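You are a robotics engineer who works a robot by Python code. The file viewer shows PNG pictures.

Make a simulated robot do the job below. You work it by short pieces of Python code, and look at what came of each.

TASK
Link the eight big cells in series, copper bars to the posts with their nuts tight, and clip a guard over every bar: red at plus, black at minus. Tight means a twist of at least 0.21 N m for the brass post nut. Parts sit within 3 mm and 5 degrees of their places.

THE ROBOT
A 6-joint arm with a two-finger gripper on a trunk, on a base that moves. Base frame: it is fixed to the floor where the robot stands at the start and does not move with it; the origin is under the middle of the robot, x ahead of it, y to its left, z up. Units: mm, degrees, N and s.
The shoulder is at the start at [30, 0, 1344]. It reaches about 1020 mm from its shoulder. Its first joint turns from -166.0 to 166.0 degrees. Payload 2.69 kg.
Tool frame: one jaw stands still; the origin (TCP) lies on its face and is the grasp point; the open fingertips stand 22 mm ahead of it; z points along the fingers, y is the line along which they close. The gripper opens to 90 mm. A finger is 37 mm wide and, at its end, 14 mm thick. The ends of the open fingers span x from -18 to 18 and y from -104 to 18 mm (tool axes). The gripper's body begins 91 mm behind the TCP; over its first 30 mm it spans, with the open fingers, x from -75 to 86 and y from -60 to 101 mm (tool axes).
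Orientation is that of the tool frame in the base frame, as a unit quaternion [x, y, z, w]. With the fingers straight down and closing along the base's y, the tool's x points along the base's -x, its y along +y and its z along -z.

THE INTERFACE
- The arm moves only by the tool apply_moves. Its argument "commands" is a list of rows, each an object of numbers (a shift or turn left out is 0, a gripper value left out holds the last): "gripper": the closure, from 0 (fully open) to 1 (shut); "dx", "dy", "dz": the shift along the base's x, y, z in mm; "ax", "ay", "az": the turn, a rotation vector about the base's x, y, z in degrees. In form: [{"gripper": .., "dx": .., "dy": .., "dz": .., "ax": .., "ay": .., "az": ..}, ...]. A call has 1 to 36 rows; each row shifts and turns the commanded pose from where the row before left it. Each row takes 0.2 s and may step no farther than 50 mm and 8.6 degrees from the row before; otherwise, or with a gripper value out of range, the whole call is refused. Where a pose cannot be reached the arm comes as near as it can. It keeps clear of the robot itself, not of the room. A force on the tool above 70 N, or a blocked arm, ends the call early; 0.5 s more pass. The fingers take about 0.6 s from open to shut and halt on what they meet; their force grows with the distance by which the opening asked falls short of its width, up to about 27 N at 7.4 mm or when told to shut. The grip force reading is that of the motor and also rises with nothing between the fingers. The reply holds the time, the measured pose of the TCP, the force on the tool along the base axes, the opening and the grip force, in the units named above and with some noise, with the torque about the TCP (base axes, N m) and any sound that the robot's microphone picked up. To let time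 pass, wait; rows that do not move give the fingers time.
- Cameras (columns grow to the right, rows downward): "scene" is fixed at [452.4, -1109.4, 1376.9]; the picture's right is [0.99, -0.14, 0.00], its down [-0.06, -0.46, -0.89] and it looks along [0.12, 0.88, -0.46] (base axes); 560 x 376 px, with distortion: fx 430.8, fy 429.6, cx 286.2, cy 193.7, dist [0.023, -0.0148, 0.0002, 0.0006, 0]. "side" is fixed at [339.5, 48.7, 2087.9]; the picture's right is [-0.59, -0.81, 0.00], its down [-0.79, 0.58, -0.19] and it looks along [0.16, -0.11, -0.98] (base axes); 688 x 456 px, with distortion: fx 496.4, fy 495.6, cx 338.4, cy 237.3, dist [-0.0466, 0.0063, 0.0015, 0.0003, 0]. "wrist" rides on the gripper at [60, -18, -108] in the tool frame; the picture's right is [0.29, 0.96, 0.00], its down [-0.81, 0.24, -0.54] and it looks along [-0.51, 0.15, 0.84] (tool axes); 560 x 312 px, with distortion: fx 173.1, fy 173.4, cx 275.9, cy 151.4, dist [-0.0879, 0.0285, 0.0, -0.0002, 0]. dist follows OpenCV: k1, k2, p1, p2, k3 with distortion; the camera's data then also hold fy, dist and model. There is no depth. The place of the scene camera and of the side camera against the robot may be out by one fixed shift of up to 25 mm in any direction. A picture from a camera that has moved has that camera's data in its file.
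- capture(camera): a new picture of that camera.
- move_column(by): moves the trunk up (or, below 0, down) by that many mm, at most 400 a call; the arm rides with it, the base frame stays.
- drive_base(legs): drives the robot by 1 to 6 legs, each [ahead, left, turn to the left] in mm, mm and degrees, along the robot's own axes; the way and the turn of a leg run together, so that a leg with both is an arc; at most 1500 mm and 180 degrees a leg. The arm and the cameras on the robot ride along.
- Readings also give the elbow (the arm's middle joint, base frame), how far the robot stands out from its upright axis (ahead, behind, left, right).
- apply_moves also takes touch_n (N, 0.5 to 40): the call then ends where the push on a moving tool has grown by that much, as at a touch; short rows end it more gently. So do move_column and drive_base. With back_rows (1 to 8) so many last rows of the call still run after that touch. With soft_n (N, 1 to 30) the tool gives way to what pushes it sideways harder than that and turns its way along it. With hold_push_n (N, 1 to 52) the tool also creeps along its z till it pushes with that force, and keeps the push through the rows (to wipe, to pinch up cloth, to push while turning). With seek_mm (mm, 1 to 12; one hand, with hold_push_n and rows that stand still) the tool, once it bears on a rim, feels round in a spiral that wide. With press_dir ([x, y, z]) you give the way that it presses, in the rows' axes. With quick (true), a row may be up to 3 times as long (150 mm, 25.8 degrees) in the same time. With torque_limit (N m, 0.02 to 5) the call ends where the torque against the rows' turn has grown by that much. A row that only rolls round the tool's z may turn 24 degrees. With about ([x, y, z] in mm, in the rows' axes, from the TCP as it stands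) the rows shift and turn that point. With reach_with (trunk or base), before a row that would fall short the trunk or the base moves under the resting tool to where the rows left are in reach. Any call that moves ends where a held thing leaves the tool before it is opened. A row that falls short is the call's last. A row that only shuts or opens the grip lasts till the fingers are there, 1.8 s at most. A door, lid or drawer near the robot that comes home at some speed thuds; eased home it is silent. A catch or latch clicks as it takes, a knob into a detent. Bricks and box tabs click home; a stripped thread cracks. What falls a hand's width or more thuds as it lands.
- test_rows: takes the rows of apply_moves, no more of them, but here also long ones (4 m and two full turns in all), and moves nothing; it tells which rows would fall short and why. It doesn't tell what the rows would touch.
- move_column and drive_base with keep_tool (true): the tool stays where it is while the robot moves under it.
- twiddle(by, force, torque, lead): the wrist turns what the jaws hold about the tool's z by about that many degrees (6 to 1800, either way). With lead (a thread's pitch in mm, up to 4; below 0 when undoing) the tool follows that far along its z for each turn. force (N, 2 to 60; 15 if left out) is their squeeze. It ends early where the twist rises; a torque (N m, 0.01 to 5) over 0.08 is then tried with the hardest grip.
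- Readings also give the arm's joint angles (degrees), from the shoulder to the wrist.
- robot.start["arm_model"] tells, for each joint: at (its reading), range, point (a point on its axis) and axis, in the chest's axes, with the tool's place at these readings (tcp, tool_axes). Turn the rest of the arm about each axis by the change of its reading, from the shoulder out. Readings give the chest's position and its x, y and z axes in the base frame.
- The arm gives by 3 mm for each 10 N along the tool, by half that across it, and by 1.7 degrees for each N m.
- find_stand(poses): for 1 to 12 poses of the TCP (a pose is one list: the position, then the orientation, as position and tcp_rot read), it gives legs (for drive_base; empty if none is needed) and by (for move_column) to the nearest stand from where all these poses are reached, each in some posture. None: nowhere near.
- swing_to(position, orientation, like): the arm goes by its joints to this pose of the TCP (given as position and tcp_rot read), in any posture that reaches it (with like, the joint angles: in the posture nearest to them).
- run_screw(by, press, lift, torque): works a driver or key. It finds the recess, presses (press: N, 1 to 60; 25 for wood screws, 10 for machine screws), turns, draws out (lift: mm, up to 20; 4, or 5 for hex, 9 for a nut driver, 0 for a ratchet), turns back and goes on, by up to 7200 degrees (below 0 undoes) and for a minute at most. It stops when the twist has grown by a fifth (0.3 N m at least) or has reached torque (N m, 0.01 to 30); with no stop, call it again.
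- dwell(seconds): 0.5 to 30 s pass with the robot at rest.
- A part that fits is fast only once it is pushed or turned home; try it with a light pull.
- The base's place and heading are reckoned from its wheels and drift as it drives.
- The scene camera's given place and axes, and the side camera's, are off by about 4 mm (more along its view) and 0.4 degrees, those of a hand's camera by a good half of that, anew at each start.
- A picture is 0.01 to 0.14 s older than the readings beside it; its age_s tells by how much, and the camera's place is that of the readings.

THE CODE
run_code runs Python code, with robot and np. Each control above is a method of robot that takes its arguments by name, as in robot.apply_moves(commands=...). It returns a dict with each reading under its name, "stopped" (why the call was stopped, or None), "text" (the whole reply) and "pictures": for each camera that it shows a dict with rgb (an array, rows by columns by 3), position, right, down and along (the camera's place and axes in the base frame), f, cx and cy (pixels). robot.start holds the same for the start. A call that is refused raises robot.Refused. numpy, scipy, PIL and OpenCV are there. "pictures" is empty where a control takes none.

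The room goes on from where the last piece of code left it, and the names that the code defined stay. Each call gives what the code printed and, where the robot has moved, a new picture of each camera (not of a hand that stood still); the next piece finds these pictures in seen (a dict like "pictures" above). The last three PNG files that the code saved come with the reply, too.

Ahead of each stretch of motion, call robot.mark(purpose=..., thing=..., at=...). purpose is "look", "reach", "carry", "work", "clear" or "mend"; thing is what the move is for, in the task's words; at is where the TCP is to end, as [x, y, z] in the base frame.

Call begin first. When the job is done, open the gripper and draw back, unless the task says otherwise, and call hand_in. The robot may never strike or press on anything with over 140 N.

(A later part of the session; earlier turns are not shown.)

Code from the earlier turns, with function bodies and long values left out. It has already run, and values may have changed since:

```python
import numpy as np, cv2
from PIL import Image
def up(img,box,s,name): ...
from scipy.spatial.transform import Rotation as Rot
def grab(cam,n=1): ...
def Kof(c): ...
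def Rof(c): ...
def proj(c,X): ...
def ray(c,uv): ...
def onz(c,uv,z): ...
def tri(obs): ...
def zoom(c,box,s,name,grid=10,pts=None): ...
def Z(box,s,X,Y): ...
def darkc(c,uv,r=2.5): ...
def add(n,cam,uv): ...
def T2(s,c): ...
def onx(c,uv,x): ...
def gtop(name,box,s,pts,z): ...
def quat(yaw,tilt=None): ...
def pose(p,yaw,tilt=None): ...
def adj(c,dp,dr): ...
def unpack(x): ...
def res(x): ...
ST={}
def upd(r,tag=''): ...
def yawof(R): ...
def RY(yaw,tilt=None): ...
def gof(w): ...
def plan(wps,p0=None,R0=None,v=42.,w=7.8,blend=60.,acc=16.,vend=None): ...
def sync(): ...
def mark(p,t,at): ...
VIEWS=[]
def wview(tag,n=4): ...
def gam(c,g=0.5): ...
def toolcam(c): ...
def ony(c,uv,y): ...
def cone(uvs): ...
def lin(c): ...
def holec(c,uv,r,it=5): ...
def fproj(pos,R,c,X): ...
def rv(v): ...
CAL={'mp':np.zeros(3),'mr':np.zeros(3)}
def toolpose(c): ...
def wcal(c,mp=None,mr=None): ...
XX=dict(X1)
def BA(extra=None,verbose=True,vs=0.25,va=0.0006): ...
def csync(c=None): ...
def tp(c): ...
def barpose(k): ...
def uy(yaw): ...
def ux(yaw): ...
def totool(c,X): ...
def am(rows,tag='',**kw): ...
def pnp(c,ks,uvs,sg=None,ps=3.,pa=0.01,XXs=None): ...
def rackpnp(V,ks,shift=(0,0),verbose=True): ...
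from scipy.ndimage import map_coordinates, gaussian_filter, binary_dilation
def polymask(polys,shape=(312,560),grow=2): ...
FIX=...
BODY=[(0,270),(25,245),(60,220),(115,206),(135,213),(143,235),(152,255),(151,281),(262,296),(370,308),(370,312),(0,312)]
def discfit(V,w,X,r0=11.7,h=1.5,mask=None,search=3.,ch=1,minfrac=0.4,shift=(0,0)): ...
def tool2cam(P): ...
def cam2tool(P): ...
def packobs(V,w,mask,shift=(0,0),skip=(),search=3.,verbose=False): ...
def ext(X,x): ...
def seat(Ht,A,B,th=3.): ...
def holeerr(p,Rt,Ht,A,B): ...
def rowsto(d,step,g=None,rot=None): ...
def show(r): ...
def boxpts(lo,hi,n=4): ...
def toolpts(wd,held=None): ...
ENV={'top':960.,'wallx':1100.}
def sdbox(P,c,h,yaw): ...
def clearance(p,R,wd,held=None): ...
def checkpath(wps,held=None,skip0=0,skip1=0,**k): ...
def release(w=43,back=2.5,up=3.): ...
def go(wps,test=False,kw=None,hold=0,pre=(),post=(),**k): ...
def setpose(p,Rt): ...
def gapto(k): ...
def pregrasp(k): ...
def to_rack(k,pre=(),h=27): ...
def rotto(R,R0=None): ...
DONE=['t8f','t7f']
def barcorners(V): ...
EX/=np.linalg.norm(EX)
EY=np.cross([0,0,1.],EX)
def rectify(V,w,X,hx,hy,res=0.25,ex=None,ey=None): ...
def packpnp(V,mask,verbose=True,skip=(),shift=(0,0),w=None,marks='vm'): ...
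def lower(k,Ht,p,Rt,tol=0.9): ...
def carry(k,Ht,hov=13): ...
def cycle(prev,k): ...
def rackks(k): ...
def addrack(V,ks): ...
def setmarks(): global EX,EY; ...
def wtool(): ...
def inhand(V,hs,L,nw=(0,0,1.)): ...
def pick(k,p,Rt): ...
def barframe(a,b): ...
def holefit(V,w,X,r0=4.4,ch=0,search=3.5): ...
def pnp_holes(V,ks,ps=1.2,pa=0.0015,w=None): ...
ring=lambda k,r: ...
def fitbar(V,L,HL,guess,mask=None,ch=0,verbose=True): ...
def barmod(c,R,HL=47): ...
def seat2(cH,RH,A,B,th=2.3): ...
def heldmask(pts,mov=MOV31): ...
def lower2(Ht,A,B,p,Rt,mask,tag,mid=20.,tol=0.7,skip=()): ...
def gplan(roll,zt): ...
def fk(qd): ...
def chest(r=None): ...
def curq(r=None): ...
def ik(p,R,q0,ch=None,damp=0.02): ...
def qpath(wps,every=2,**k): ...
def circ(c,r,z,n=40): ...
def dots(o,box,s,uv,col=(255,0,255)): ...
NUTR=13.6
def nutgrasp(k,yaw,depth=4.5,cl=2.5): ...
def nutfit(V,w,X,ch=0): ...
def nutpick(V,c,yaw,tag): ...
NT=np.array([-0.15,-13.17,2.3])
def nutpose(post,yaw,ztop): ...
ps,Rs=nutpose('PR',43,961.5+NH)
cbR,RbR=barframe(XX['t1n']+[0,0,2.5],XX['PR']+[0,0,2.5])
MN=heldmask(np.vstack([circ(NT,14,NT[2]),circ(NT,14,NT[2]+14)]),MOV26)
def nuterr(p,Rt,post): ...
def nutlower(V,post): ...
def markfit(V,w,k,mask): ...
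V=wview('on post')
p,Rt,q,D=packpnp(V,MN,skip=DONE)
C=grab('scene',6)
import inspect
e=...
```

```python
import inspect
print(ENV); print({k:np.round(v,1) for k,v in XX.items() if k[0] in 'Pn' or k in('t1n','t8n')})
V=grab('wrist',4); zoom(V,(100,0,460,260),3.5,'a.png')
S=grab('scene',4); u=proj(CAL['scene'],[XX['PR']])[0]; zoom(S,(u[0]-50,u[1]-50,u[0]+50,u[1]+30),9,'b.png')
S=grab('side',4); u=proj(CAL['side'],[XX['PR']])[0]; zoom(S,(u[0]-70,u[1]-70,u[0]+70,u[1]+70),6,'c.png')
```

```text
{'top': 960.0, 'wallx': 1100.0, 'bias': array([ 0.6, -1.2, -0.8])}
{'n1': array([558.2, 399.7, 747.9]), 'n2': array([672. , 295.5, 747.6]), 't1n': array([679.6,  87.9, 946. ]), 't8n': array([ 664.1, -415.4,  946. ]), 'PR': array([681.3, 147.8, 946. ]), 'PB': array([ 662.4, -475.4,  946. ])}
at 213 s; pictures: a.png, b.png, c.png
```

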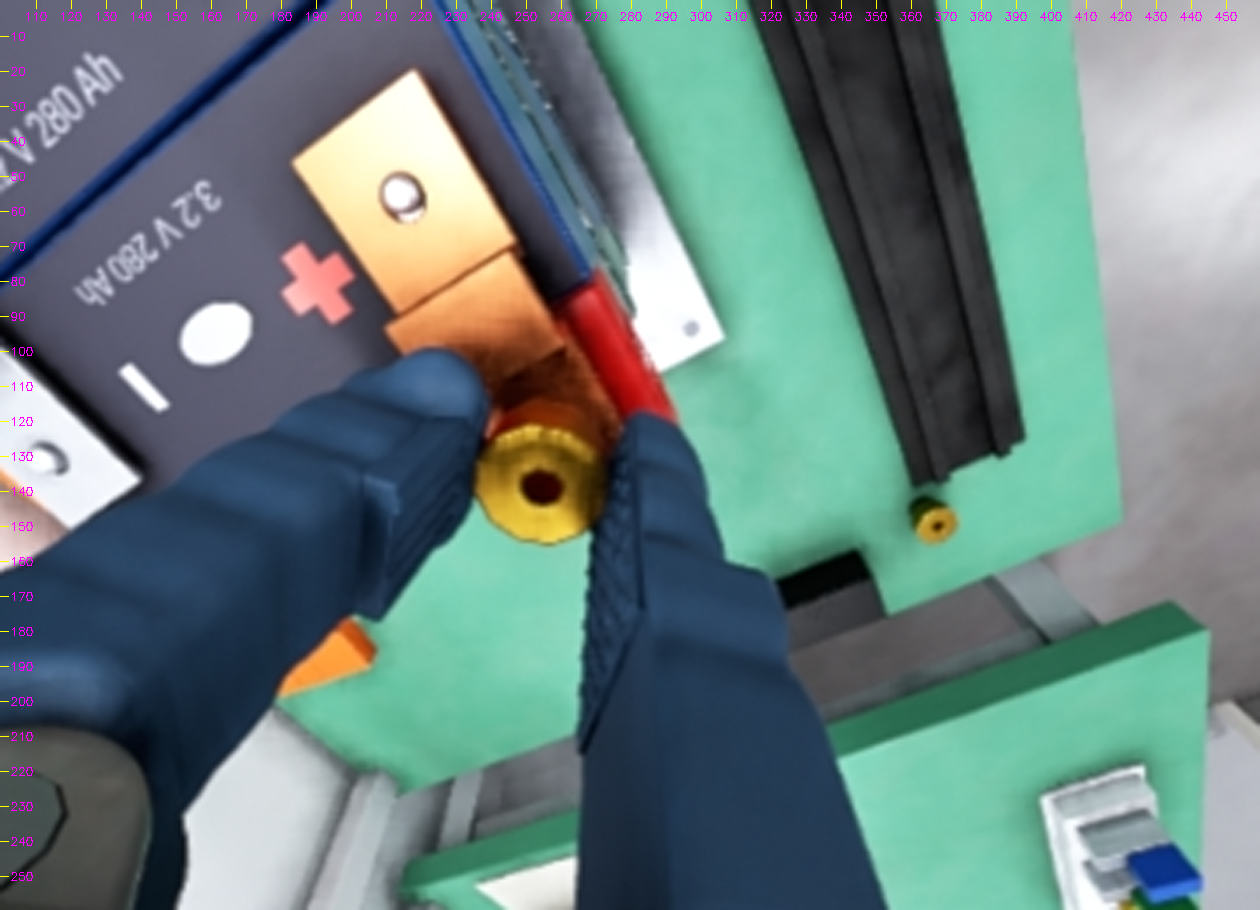

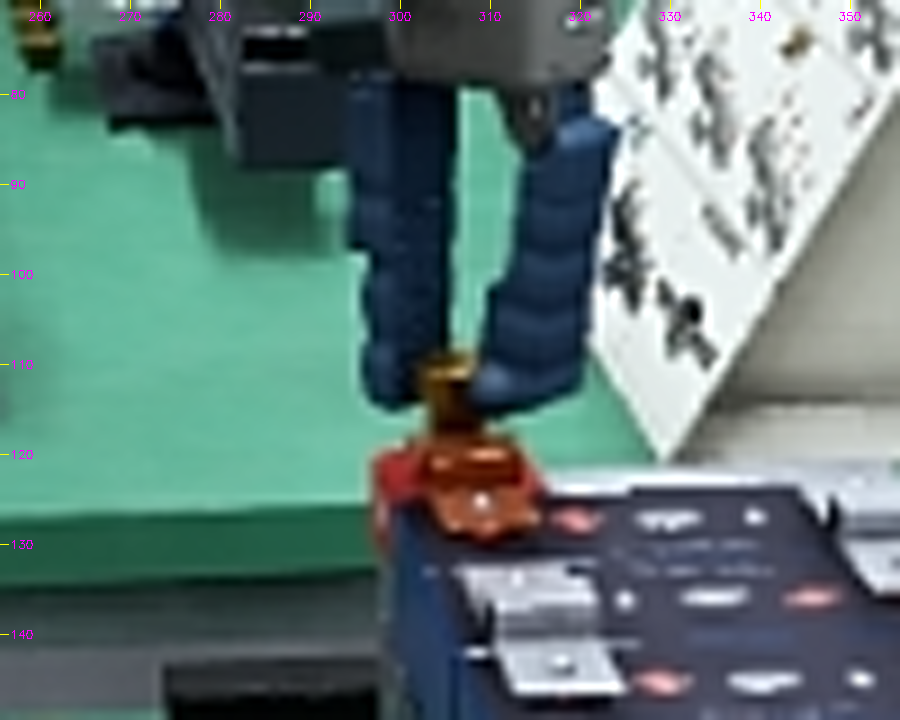

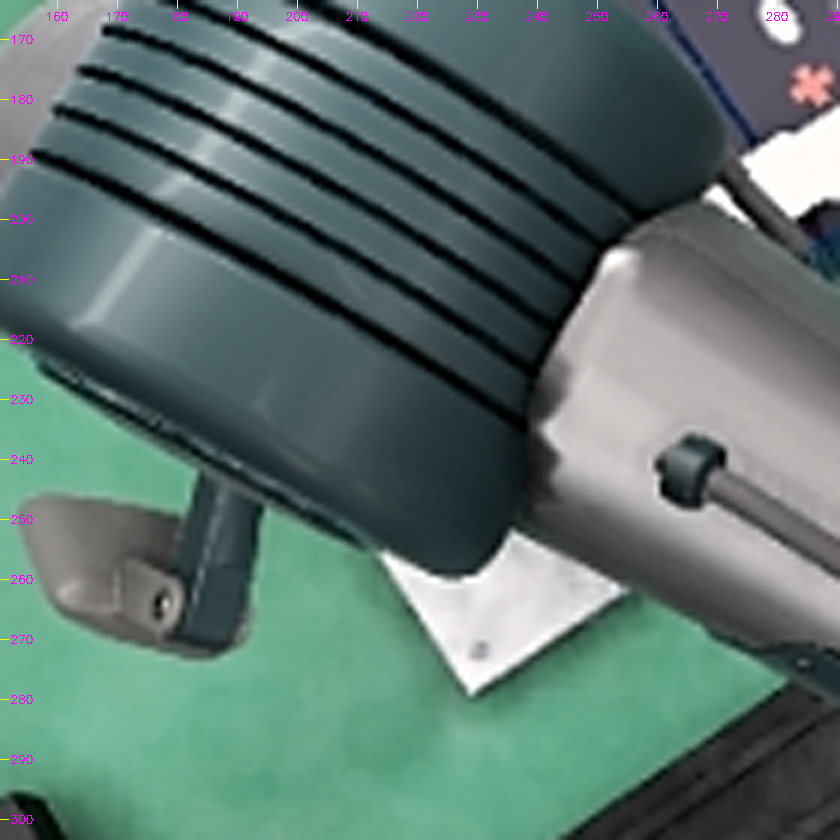

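```python
mark('work','brass nut on the plus post',ST['cp']-[0,0,1.25])
r=upd(robot.twiddle(by=360,lead=1.25,torque=0.3,force=15),'tw'); print(r['text'])
V=wview('tw1'); p,Rt,q,D=packpnp(V,MN,skip=DONE)
zoom(V,(150,20,350,200),6,'a.png',pts=proj(q,[XX[k] for k in D]))
S=grab('scene',4); u=proj(CAL['scene'],[XX['PR']])[0]; zoom(S,(u[0]-50,u[1]-50,u[0]+50,u[1]+30),9,'b.png')
```

```text
t: 241.0
position: [697.3, 141.2, 985.0]
tcp_rot: [0.949, 0.315, 0.006, 0.009]
wrist_force: [0.1, 3.7, 2.0]
wrist_torque: [0.06, 0.01, -0.01]
grip_width: 26.6
gripper_force: 26.6
joint angles: [-23.3, 52.1, 0.0, 107.3, -3.1, 19.9, 169.5]
elbow: [533.1, 76.7, 1564.2]
trunk travel left (down, up): [-413.0, 127.0]
robot x, y, heading: [188.4, -57.8, -0.0]
stands out: [576.0, 270.0, 279.0, 270.0]
chest position: [192.3, -57.5, 1343.2]
chest axes: [[1.0, -0.001, -0.0032], [0.001, 1.0, -0.0015], [0.0032, 0.0014, 1.0]]
fingers rolled: 173.0
strokes: 5
stopped: the arm has no room for the strokes
pnp [697.27 143.35 985.64] yaw -143.27 [ 0.0165 -0.0128] e [1.03 1.11 0.43] [-0.03  0.03 -0.02] rms 0.10 v1 m1 v2 x2 m2 v3 x3 m3 v4
at 241 s; pictures: scene, wrist, side, a.png, b.png
```

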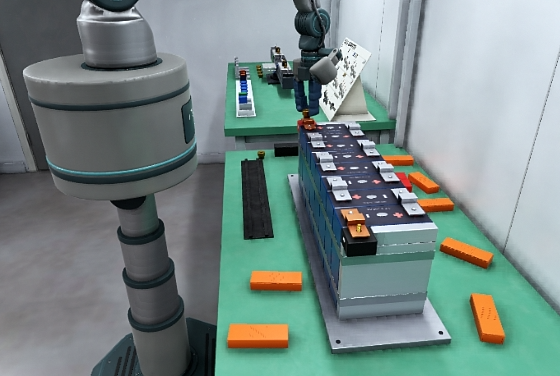

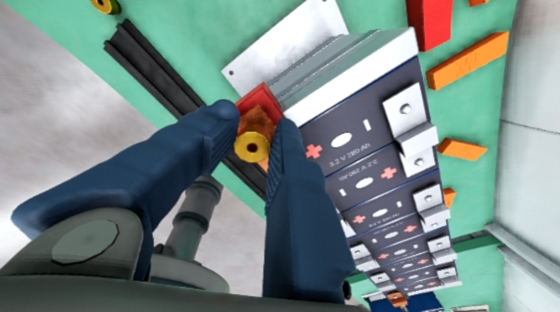

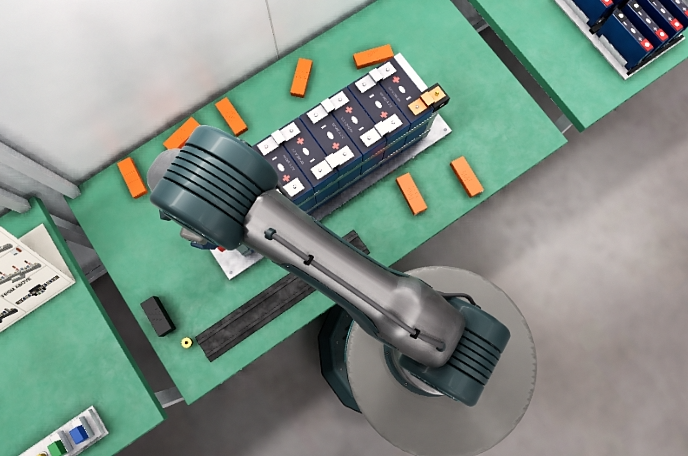

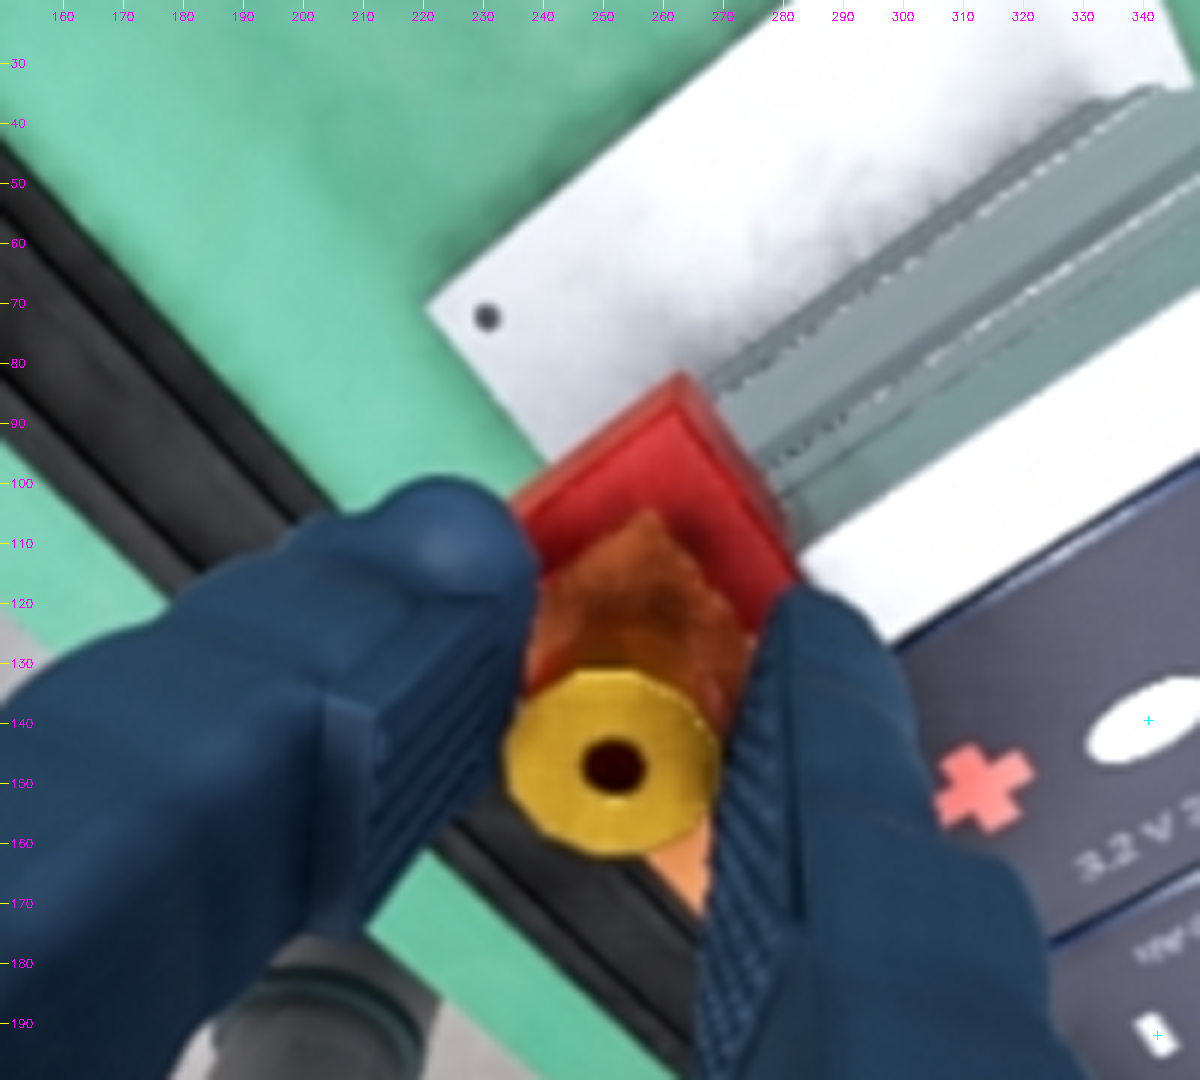

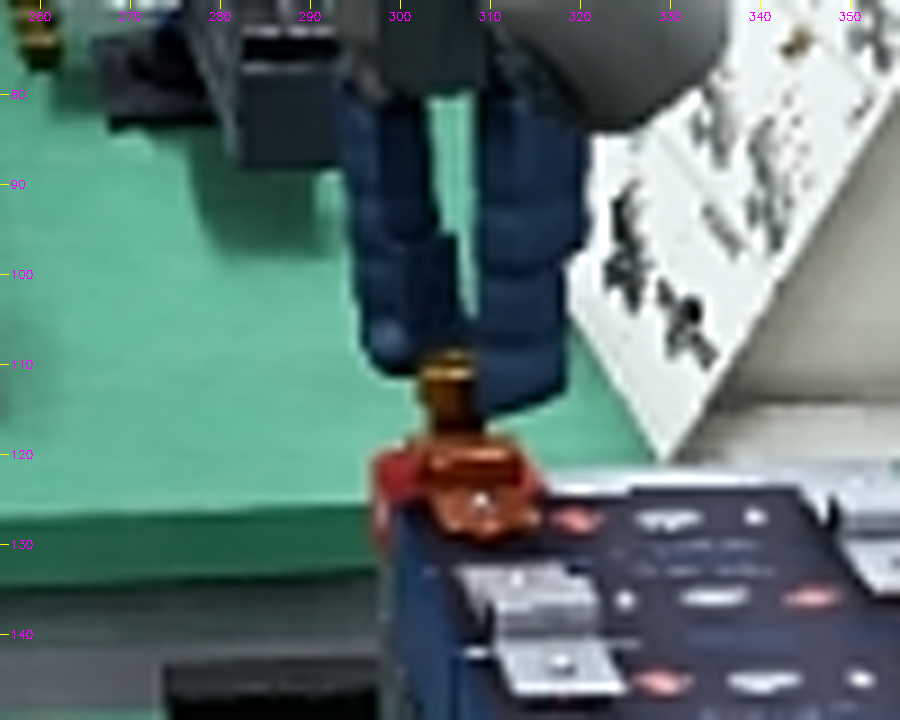

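```python
print(ST['r'].keys())
def nutz(V,q,post,z0):
    f=holefit(V,q,np.r_[XX[post][:2],z0],r0=4.2,search=6)
    d=ray(q,f['uv']); d=np.ravel(d); o=q['position']
    # closest approach to the post axis
    t=np.dot(XX[post][:2]-o[:2],d[:2])/np.dot(d[:2],d[:2]); P=o+t*d
    f2=discfit(V,q,P,r0=NUTR,h=0,ch=0,mask=polymask([FIX,BODY]))
    print('hole',f['uv'].round(2),'P',P.round(2),'off',(P-XX[post]).round(2),'hole b',round(f['b'],2),'rim',f2['uv'].round(2),'b',round(f2['b'],2),'inl',round(f2['inl'],2))
    return P,f,f2
P,f,f2=nutz(V,q,'PR',979)
print('nut in tool',((P-p)@Rt).round(2))
V0=VIEWS[-2]; print(V0['tag']); p0,Rt0,q0,D0=packpnp(V0,MN,skip=DONE); P0,f0,f20=nutz(V0,q0,'PR',979); print(((P0-p0)@Rt0).round(2))
a=zoom(gam(V,0.6),(215,90,295,175),10,None,pts=f2['Q'][::3]); b=zoom(gam(V0,0.6),(215,90,295,175),10,None,pts=f20['Q'][::3]); Image.fromarray(np.hstack([b,a])).save('a.png')
```

```text
dict_keys(['stopped', 'text', 't', 'position', 'tcp_rot', 'wrist_force', 'wrist_torque', 'grip_width', 'gripper_force', 'joint angles', 'elbow', 'trunk travel left (down, up)', 'robot x, y, heading', 'stands out', 'chest position', 'chest axes', 'fingers rolled', 'strokes', 'pictures'])
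hole [251.83 147.46] P [681.35 147.83 978.86] off [ 0.01 -0.01 32.86] hole b -0.07 rim [251.63 147.44] b 0.08 inl 0.71
nut in tool [-10.11 -13.24   6.46]
on post
pnp [672.74 157.21 981.27] yaw 42.96 [-0.0019  0.0004] e [-0.49 -0.85 -1.7 ] [0.01 0.02 0.06] rms 0.09 v1 x1 m1
hole [254.27 138.98] P [681.68 147.51 979.28] off [ 0.34 -0.33 33.28] hole b 0.05 rim [254.32 138.49] b -0.49 inl 0.61
[  0.07 -13.19   1.97]
at 241 s; pictures: a.png
```

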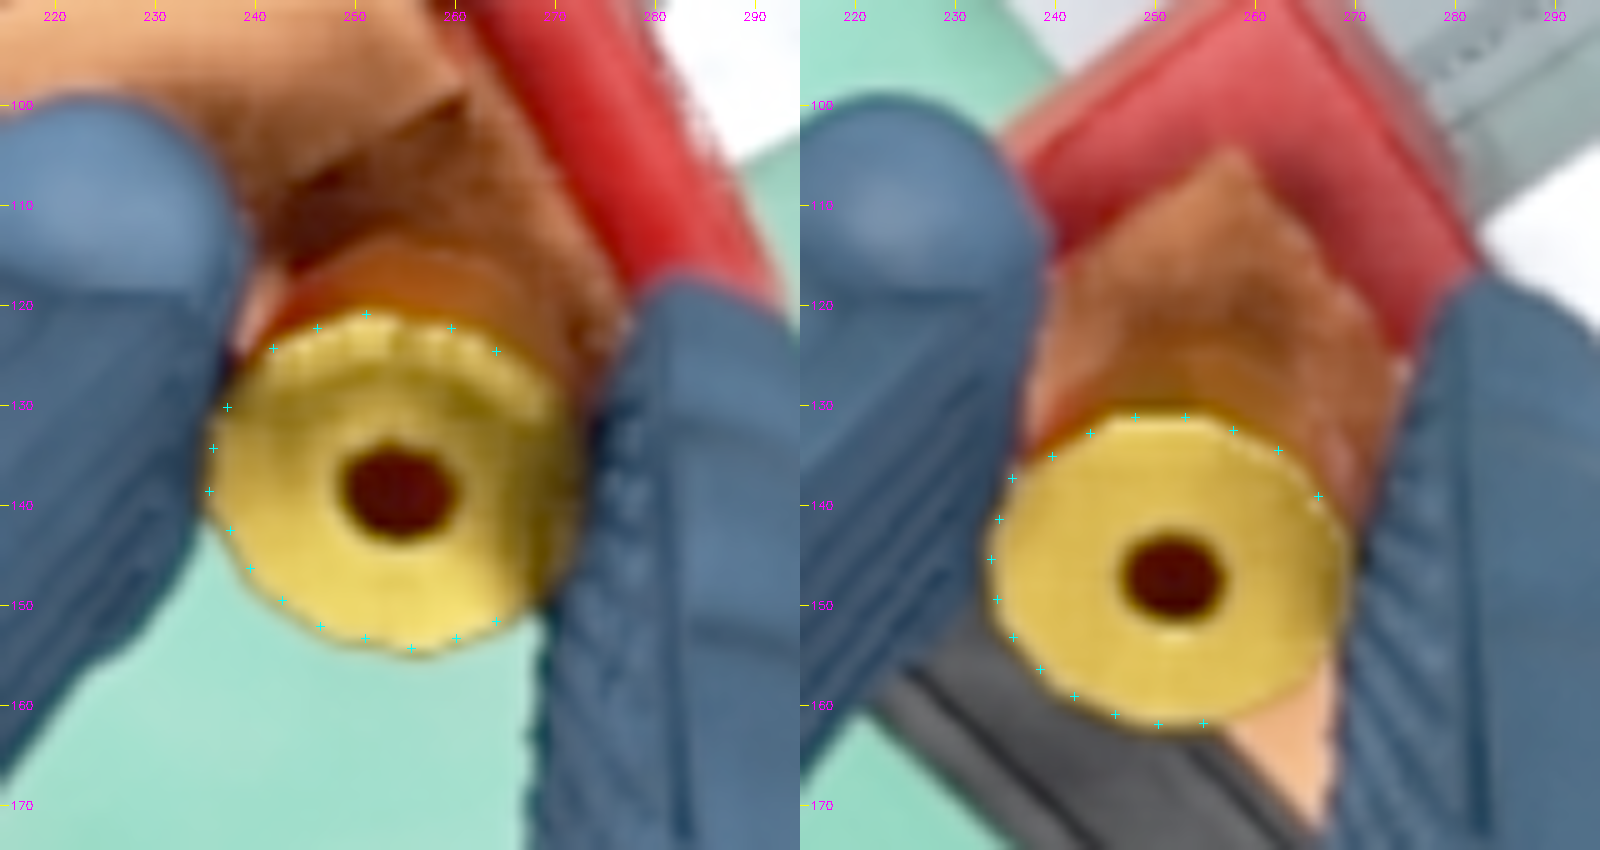

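```python
def axtorque(r,post,p=None):
    F=np.array(r['wrist_force'],float);T=np.array(r['wrist_torque'],float); y=Rot.from_quat(r['tcp_rot']).as_matrix()[:,1]
    return (T+np.cross(y*0.0132,F))[2]
def rollrows(deg,g,step=20.,dz=0.):
    n=max(1,int(np.ceil(abs(deg)/step-1e-6))); return [dict(gripper=float(g),az=float(deg/n),**({'dz':float(dz/n)} if dz else {})) for i in range(n)]
def nutback(post,yaw0,yaw1,ztop,cl=2.7,zt=3.0,fix=(0,0)):
    R0=ST['cR']; ab=R0.apply([0,-13.2-cl,0]); A0=ST['cp']+ab; A1=np.r_[XX[post][:2]+np.array(fix),ztop+zt]; d=A1-A0
    tilt=(RY(yawof(R0))*R0.inv()).as_rotvec(degrees=True); tilt[2]=0; tilt=np.where(np.abs(tilt)>0.3,tilt,0)
    g=gof(35); n=max(1,int(np.ceil(np.linalg.norm(d[:2])/6)))
    rows=[dict(gripper=g)]+rowsto([d[0],d[1],max(d[2],0)],6.01,g=g,rot=tilt)
    dy=(yawof(R0)-yaw0+180)%360-180
    rows+=rollrows(yaw1-yaw0-dy,g,23.)
    y=-uy(yaw1)*(cl-0.3)
    rows+=[dict(gripper=gof(32),dx=float(y[0]*.5),dy=float(y[1]*.5),dz=float(min(d[2],0))),dict(gripper=gof(28),dx=float(y[0]*.5),dy=float(y[1]*.5)),dict(gripper=gof(16)),dict(gripper=gof(16))]
    return rows,[float(v) for v in ab]
def nutlook(post,tag,z0):
    V=wview(tag); p,Rt,q,D=packpnp(V,MN,skip=DONE); P,f,f2=nutz(V,q,post,z0); t=(P-p)@Rt; print('   nut in tool',t.round(2)); setpose(p,Rt); return V,P,t
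setpose(p,Rt)
rows,ab=nutback('PR',-143.3,80,978.9)
for x in rows: print({k:round(v,2) for k,v in x.items()})
mark('work','brass nut on the plus post',np.r_[XX['PR'][:2],982]+13.2*uy(80))
try:
    r=am(rows,about=ab); print(r['text'])
    V,P,t=nutlook('PR','b1',979); zoom(V,(150,20,350,200),5,'a.png')
except robot.Refused as e: print('refused',e)
```

```text
{'gripper': 0.61}
{'gripper': 0.61, 'dx': -3.21, 'dy': -4.12, 'dz': 0.0, 'ax': 0.37, 'ay': 0.47, 'az': 0.0}
{'gripper': 0.61, 'dx': -3.21, 'dy': -4.12, 'dz': 0.0, 'ax': 0.37, 'ay': 0.47, 'az': 0.0}
{'gripper': 0.61, 'az': 22.33}
{'gripper': 0.61, 'az': 22.33}
{'gripper': 0.61, 'az': 22.33}
{'gripper': 0.61, 'az': 22.33}
{'gripper': 0.61, 'az': 22.33}
{'gripper': 0.61, 'az': 22.33}
{'gripper': 0.61, 'az': 22.33}
{'gripper': 0.61, 'az': 22.33}
{'gripper': 0.61, 'az': 22.33}
{'gripper': 0.61, 'az': 22.33}
{'gripper': 0.64, 'dx': 1.18, 'dy': -0.21, 'dz': -3.42}
{'gripper': 0.69, 'dx': 1.18, 'dy': -0.21}
{'gripper': 0.82}
{'gripper': 0.82}
refused row 4 steps farther than a row can; nothing moved
at 241 s; pictures: scene, wrist, side
```

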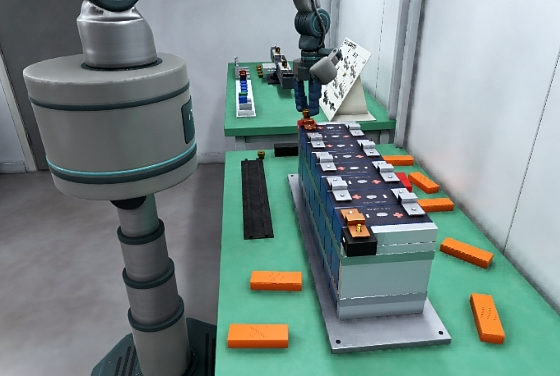

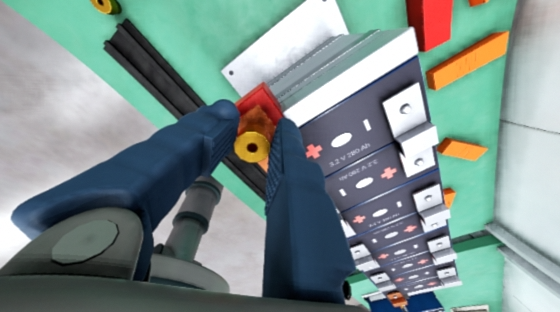

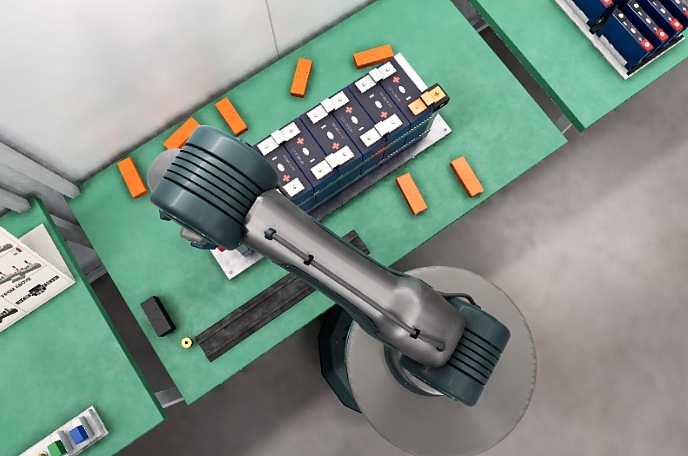

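```python
def nutback(post,yaw0,yaw1,ztop,cl=2.7,zt=3.0,fix=(0,0),step=14.):
    R0=ST['cR']; ab=R0.apply([0,-13.2-cl,0]); A0=ST['cp']+ab; A1=np.r_[XX[post][:2]+np.array(fix),ztop+zt]; d=A1-A0
    tilt=(RY(yawof(R0))*R0.inv()).as_rotvec(degrees=True); tilt[2]=0; tilt=np.where(np.abs(tilt)>0.3,tilt,0)
    g=gof(35)
    rows=[dict(gripper=g)]+rowsto([d[0],d[1],max(d[2],0)],6.01,g=g,rot=tilt)
    dy=(yawof(R0)-yaw0+180)%360-180
    rows+=rollrows(yaw1-yaw0-dy,g,step)
    y=-uy(yaw1)*(cl-0.3)
    rows+=[dict(gripper=gof(33),dx=float(y[0]*.4),dy=float(y[1]*.4),dz=float(min(d[2],0))),dict(gripper=gof(29),dx=float(y[0]*.6),dy=float(y[1]*.6)),dict(gripper=gof(16)),dict(gripper=gof(16))]
    return rows,[float(v) for v in ab]
rows,ab=nutback('PR',-143.3,80,978.9)
try:
    r=am(rows,about=ab,quick=True); print(r['text'])
    V,P,t=nutlook('PR','b1',979); zoom(V,(150,20,350,200),5,'a.png')
except robot.Refused as e: print('refused',e)
```

```text
t 246.3 p [667.6, 147.3, 981.5] yaw 80.10 zaxis [-0.0041  0.0018] F [3.9, 0.1, 0.6] T [0.05, 0.07, 0.06] w 26.6 27.2 stop  ['mean force: [2.72, -0.04, 0.26]']
   cam tool [667.28 147.65 982.01] yaw 80.05 [-0.0032  0.0013]
t: 246.3
position: [667.6, 147.3, 981.5]
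tcp_rot: [-0.643, 0.765, 0.002, -0.001]
wrist_force: [3.9, 0.1, 0.6]
mean force: [2.72, -0.04, 0.26]
wrist_torque: [0.05, 0.07, 0.06]
grip_width: 26.6
gripper_force: 27.2
joint angles: [-24.8, 51.3, 0.0, 111.1, 0.3, 17.5, -55.6]
elbow: [524.8, 83.4, 1566.5]
joints allow a turn about the tool's z of: [230.0, -120.0]
trunk travel left (down, up): [-413.0, 127.0]
robot x, y, heading: [188.4, -57.8, -0.0]
stands out: [544.0, 270.0, 316.0, 270.0]
chest position: [192.9, -57.6, 1343.2]
chest axes: [[1.0, -0.0011, -0.0036], [0.0011, 1.0, -0.0013], [0.0036, 0.0013, 1.0]]
pnp [667.84 146.83 981.7 ] yaw 80.13 [-0.0029  0.0013] e [ 0.56 -0.82 -0.31] [-0.   -0.02  0.08] rms 0.10 v1 x1 m1
hole [253.36 142.29] P [681.4  147.84 978.7 ] off [ 0.06 -0.01 32.7 ] hole b -0.04 rim [253.42 142.11] b -0.19 inl 0.66
   nut in tool [ -3.32 -13.2    2.96]
at 246 s; pictures: scene, wrist, side, a.png
```

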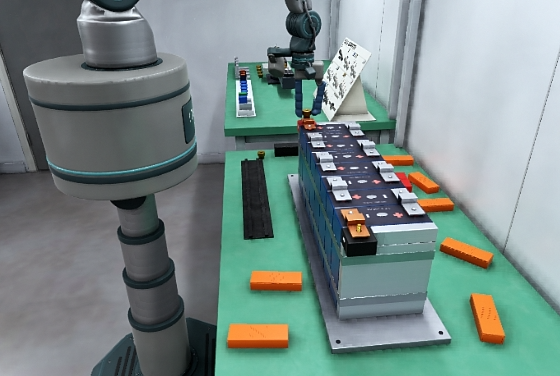

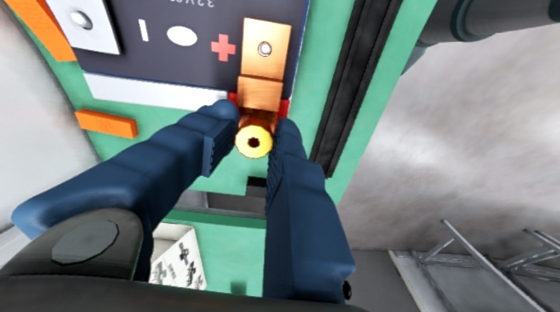

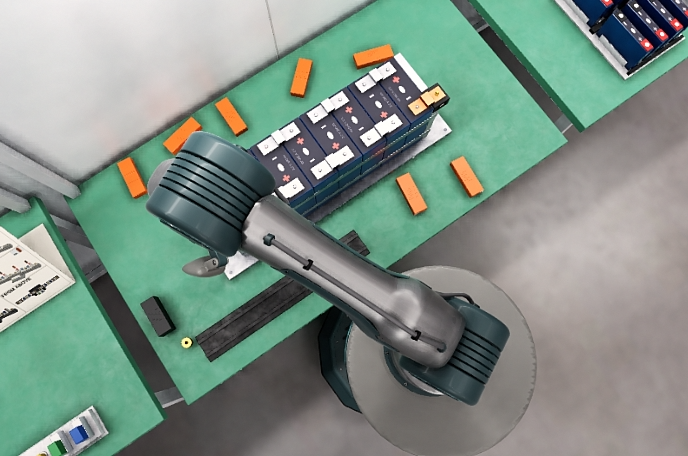

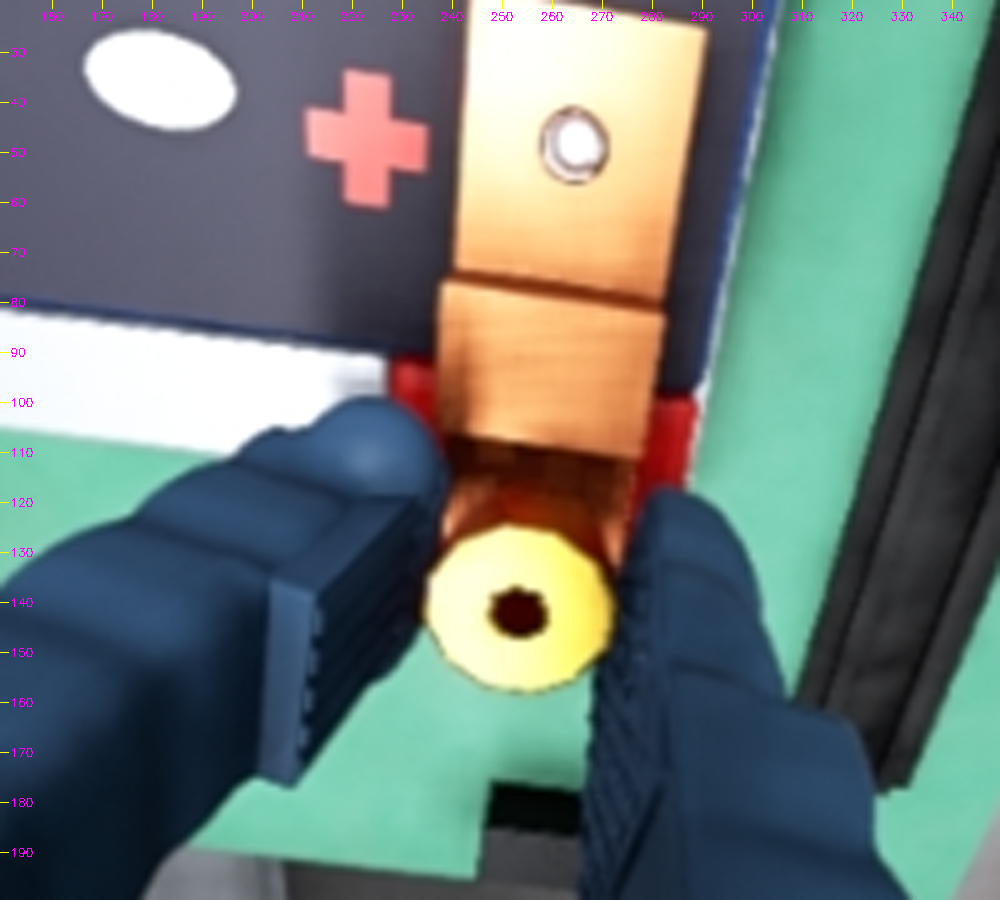

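```python
def nutturn(post,deg,lead=1.25,step=12.,lim=0.2,push=0.):
    ab=np.r_[XX[post][:2]-ST['cp'][:2],0]
    rows=rollrows(-deg,gof(16),step,dz=-lead*deg/360-push)
    r=am(rows,about=[float(v) for v in ab],quick=bool(step>8.5),torque_limit=lim); print('   axis torque %.3f'%axtorque(r,post)); return r
r=nutturn('PR',164,push=0.3); print(r['text'])
V,P,t=nutlook('PR','s1',978.3); zoom(V,(150,20,350,200),5,'a.png')
```

```text
t 250.0 p [694.4, 153.0, 981.1] yaw -84.16 zaxis [-0.0001  0.0028] F [0.8, -0.9, 1.1] T [0.04, 0.02, 0.06] w 24.9 25.2 stop  []
   cam tool [693.43 154.5  981.38] yaw -84.08 [0.0003 0.0039]
   axis torque 0.047
t: 250.0
position: [694.4, 153.0, 981.1]
tcp_rot: [0.67, 0.742, 0.001, -0.001]
wrist_force: [0.8, -0.9, 1.1]
wrist_torque: [0.04, 0.02, 0.06]
grip_width: 24.9
gripper_force: 25.2
joint angles: [-24.2, 52.9, 0.0, 106.2, 0.2, 20.6, 108.1]
elbow: [537.2, 85.3, 1555.6]
joints allow a turn about the tool's z of: [60.0, -280.0]
trunk travel left (down, up): [-413.0, 127.0]
robot x, y, heading: [188.4, -57.8, -0.0]
stands out: [623.0, 270.0, 298.0, 270.0]
chest position: [191.8, -58.2, 1344.8]
chest axes: [[1.0, -0.001, -0.0033], [0.001, 1.0, -0.0009], [0.0033, 0.0009, 1.0]]
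pnp [693.44 155.22 981.25] yaw -84.06 [0.0004 0.0038] e [ 0.01  0.72 -0.14] [-0.01 -0.    0.02] rms 0.10 m2 v3 x3
hole [253.37 146.45] P [681.69 147.9  979.36] off [ 0.35  0.05 33.36] hole b -0.06 rim [253.54 146.67] b -0.06 inl 0.61
   nut in tool [ -6.07 -12.44   1.85]
at 250 s; pictures: scene, wrist, side, a.png
```

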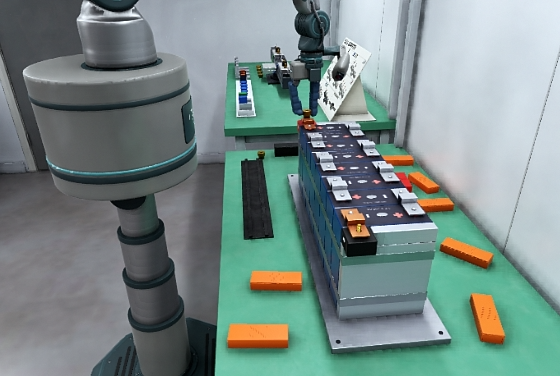

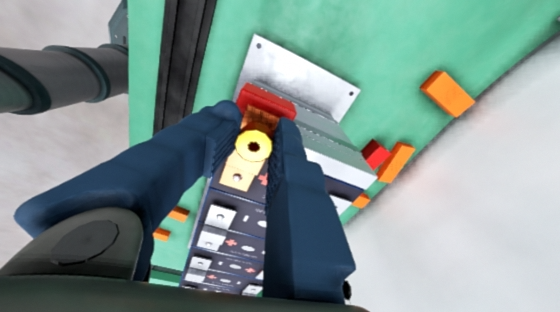

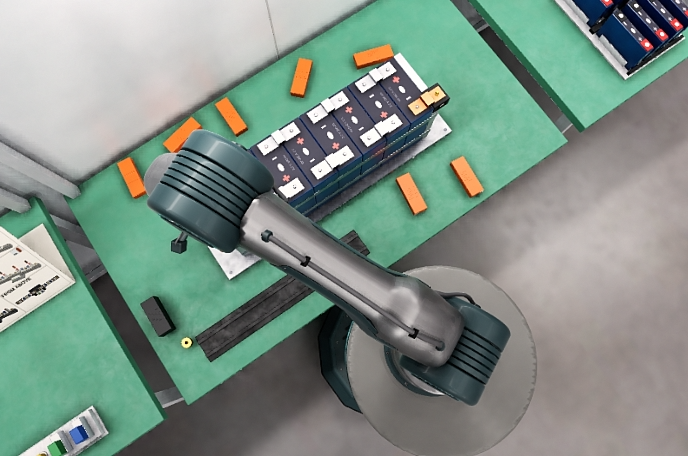

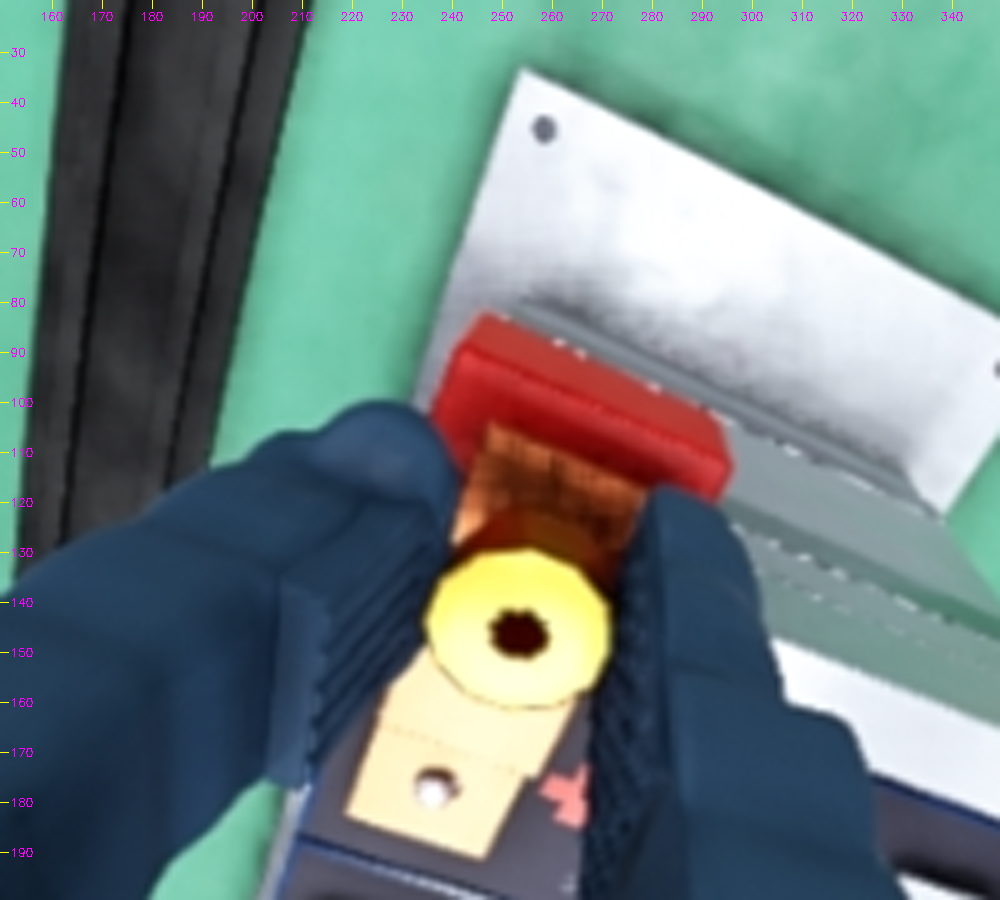

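```python
rows,ab=nutback('PR',-84,80,978.4)
r=am(rows,about=ab,quick=True)
V,P,t=nutlook('PR','b2',978.3); 
a=zoom(VIEWS[-3],(215,30,305,175),7,None); b=zoom(V,(215,30,305,175),7,None); Image.fromarray(np.hstack([a,b])).save('a.png')
```

```text
t 255.1 p [669.2, 149.5, 980.3] yaw 79.86 zaxis [-0.0013  0.0015] F [0.8, 3.5, 3.3] T [0.06, 0.04, 0.03] w 27.0 27.1 stop  ['mean force: [0.51, -0.34, 1.19]']
   cam tool [667.91 147.91 981.68] yaw 79.84 [-0.0014 -0.002 ]
pnp [668.   147.65 980.85] yaw 79.92 [-0.0013 -0.002 ] e [ 0.09 -0.27 -0.83] [ 0.   -0.01  0.09] rms 0.10 v1 x1 m1
hole [253.69 141.37] P [681.37 147.84 977.83] off [ 0.03 -0.   31.83] hole b 0.04 rim [253.72 141.3 ] b -0.2 inl 0.64
   nut in tool [ -2.53 -13.13   3.01]
at 255 s; pictures: scene, wrist, side, a.png
```

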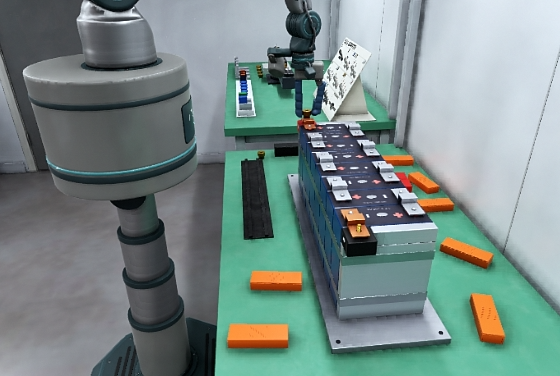

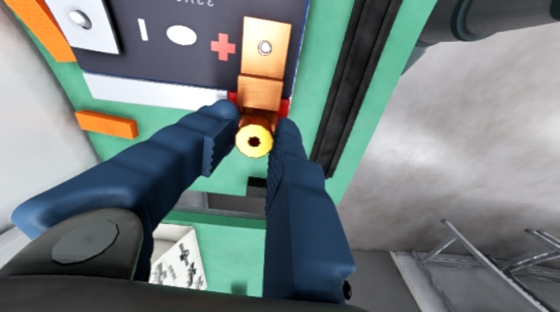

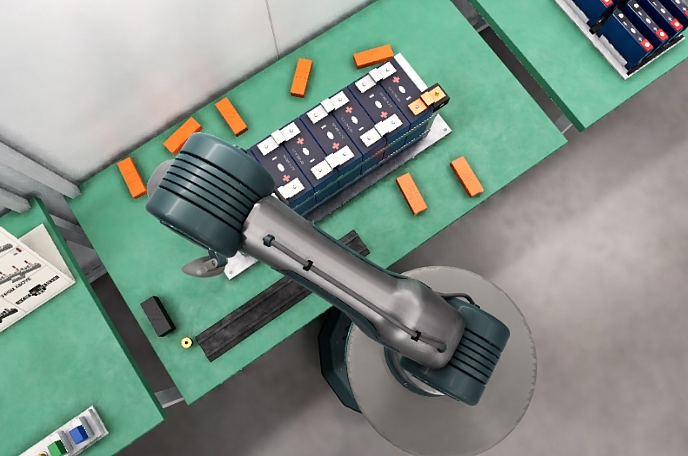

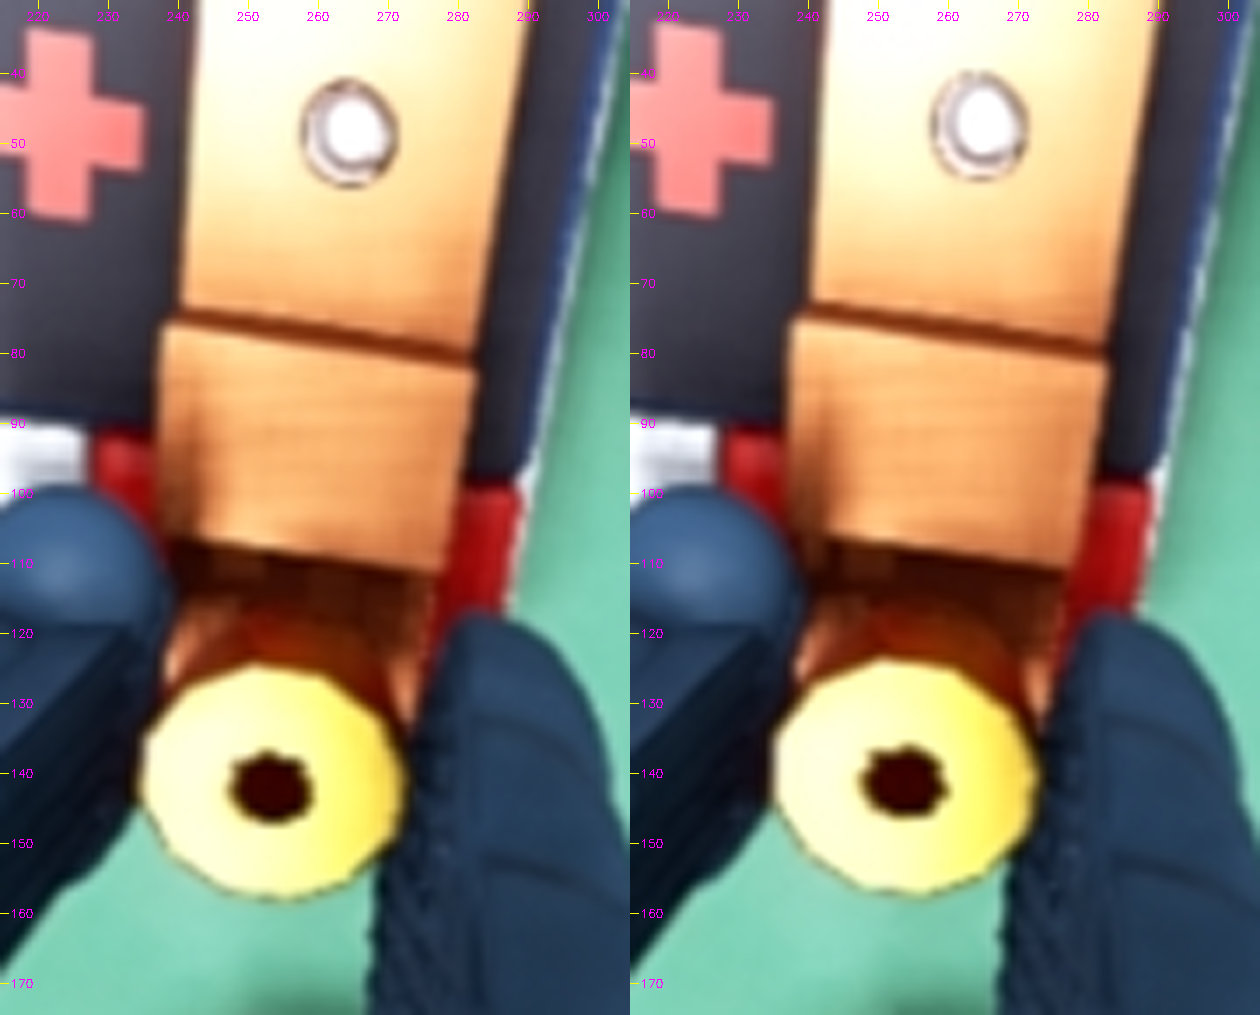

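```python
DX=1.4
def realtcp(): return ST['cp']-DX*ST['cR'].as_matrix()[:,0]
def nutback(post,yaw0,yaw1,ztop,cl=2.7,zt=3.0,step=14.,wg=23.):
    R0=ST['cR']; ab=R0.apply([0,-13.2-cl,0]); A0=realtcp()+ab; A1=np.r_[XX[post][:2],ztop+zt]; d=A1-A0
    tilt=(RY(yawof(R0))*R0.inv()).as_rotvec(degrees=True); tilt[2]=0; tilt=np.where(np.abs(tilt)>0.4,tilt,0)
    g=gof(35)
    rows=[dict(gripper=g)]+rowsto([d[0],d[1],max(d[2],0)],6.01,g=g,rot=tilt)
    dy=(yawof(R0)-yaw0+180)%360-180
    rows+=rollrows(yaw1-yaw0-dy,g,step)
    y=-uy(yaw1)*(cl-0.2)
    rows+=[dict(gripper=gof(35),dx=float(y[0]*.5),dy=float(y[1]*.5),dz=float(min(d[2],0))),dict(gripper=gof(30),dx=float(y[0]*.5),dy=float(y[1]*.5)),dict(gripper=gof(wg)),dict(gripper=gof(wg))]
    return rows,[float(v) for v in ab]
def nutturn(post,deg,lead=1.5,step=12.,lim=0.12,push=0.,g=None):
    ab=np.r_[XX[post][:2]-realtcp()[:2],0]
    rows=rollrows(-deg,ST['g'] if g is None else g,step,dz=-lead*deg/360-push)
    r=am(rows,about=[float(v) for v in ab],quick=bool(step>8.5),torque_limit=lim); print('   axis torque %.3f'%axtorque(r,post)); return r
def cycle(post,ya,yb,z,lead=1.5,tag=''):
    y0=ya+(yawof(ST['cR'])-ya+180)%360-180
    r=nutturn(post,y0-yb,lead)
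    V,P,t=nutlook(post,'s'+tag,z-lead*(ya-yb)/360)
    if r['stopped']: return r,z,V
    z-=lead*(ya-yb)/360
    rows,ab=nutback(post,yb,ya,z); r=am(rows,about=ab,quick=True)
    V,P,t=nutlook(post,'b'+tag,z); return r,P[2],V
z=977.83; ZS=[978.7,z]
for i in range(2):
    r,z,V=cycle('PR',77,-81,z,tag=str(i+3)); ZS.append(z); print('==',np.round(ZS,2))
    if r['stopped']: break
zoom(V,(150,20,350,200),5,'a.png')
```

```text
t 258.7 p [695.0, 149.8, 980.7] yaw -81.08 zaxis [ 0.0015 -0.0013] F [0.6, 0.3, 1.1] T [0.08, -0.06, 0.05] w 27.0 27.3 stop  []
   cam tool [693.84 151.45 980.17] yaw -81.15 [0.0003 0.0006]
   axis torque 0.053
pnp [694.51 152.1  980.18] yaw -81.12 [0.0004 0.0004] e [0.67 0.65 0.  ] [-0.01 -0.01  0.03] rms 0.10 m2 v3 x3
hole [253.62 141.47] P [681.82 147.94 978.01] off [ 0.48  0.09 32.01] hole b -0.0 rim [253.77 141.89] b -0.05 inl 0.68
   nut in tool [ -2.15 -13.18   2.16]
t 263.1 p [669.8, 149.7, 980.4] yaw 77.34 zaxis [0.0016 0.0012] F [2.9, 2.0, 0.7] T [0.02, 0.06, 0.0] w 25.9 10.5 stop  ['mean force: [2.76, 1.0, 0.41]']
   cam tool [668.09 150.24 979.83] yaw 77.37 [0.0003 0.0005]
pnp [668.63 149.43 979.78] yaw 77.44 [0.0007 0.0005] e [ 0.54 -0.81 -0.05] [-0.   -0.02  0.08] rms 0.10 v1 x1 m1
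hole [254.43 140.5 ] P [681.39 147.84 977.62] off [ 0.05 -0.01 31.62] hole b -0.07 rim [254.3  140.29] b -0.2 inl 0.64
   nut in tool [ -1.21 -12.8    2.17]
== [978.7  977.83 977.62]
t 267.9 p [695.4, 148.7, 979.2] yaw -80.83 zaxis [0.0069 0.002 ] F [5.7, -2.7, 1.2] T [0.01, -0.01, 0.05] w 25.5 7.7 stop  []
   cam tool [693.7  151.22 980.45] yaw -80.88 [0.0058 0.0038]
   axis torque 0.003
pnp [693.6  151.71 979.68] yaw -80.86 [0.0058 0.004 ] e [-0.1   0.49 -0.77] [ 0.01 -0.    0.02] rms 0.07 m2 v3 x3
hole [254.75 141.12] P [681.61 147.91 977.04] off [ 0.27  0.06 31.04] hole b 0.03 rim [254.88 141.41] b 0.03 inl 0.62
   nut in tool [ -1.86 -12.46   2.55]
t 272.9 p [667.5, 148.5, 980.2] yaw 76.35 zaxis [-0.004   0.0019] F [1.7, -0.8, 0.7] T [0.04, 0.02, 0.0] w 27.3 15.1 stop  ['mean force: [1.74, -0.24, 0.21]']
   cam tool [667.14 148.4  980.54] yaw 76.40 [-0.0035  0.0005]
pnp [667.64 147.82 980.33] yaw 76.45 [-0.0032  0.0005] e [ 0.5  -0.59 -0.21] [-0.   -0.02  0.05] rms 0.09 v1 x1 m1
hole [253.11 141.93] P [681.44 147.82 977.06] off [ 0.1  -0.02 31.06] hole b 0.02 rim [253.13 141.83] b -0.26 inl 0.65
   nut in tool [ -3.24 -13.43   3.23]
== [978.7  977.83 977.62 977.06]
at 273 s; pictures: scene, wrist, side, a.png
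```

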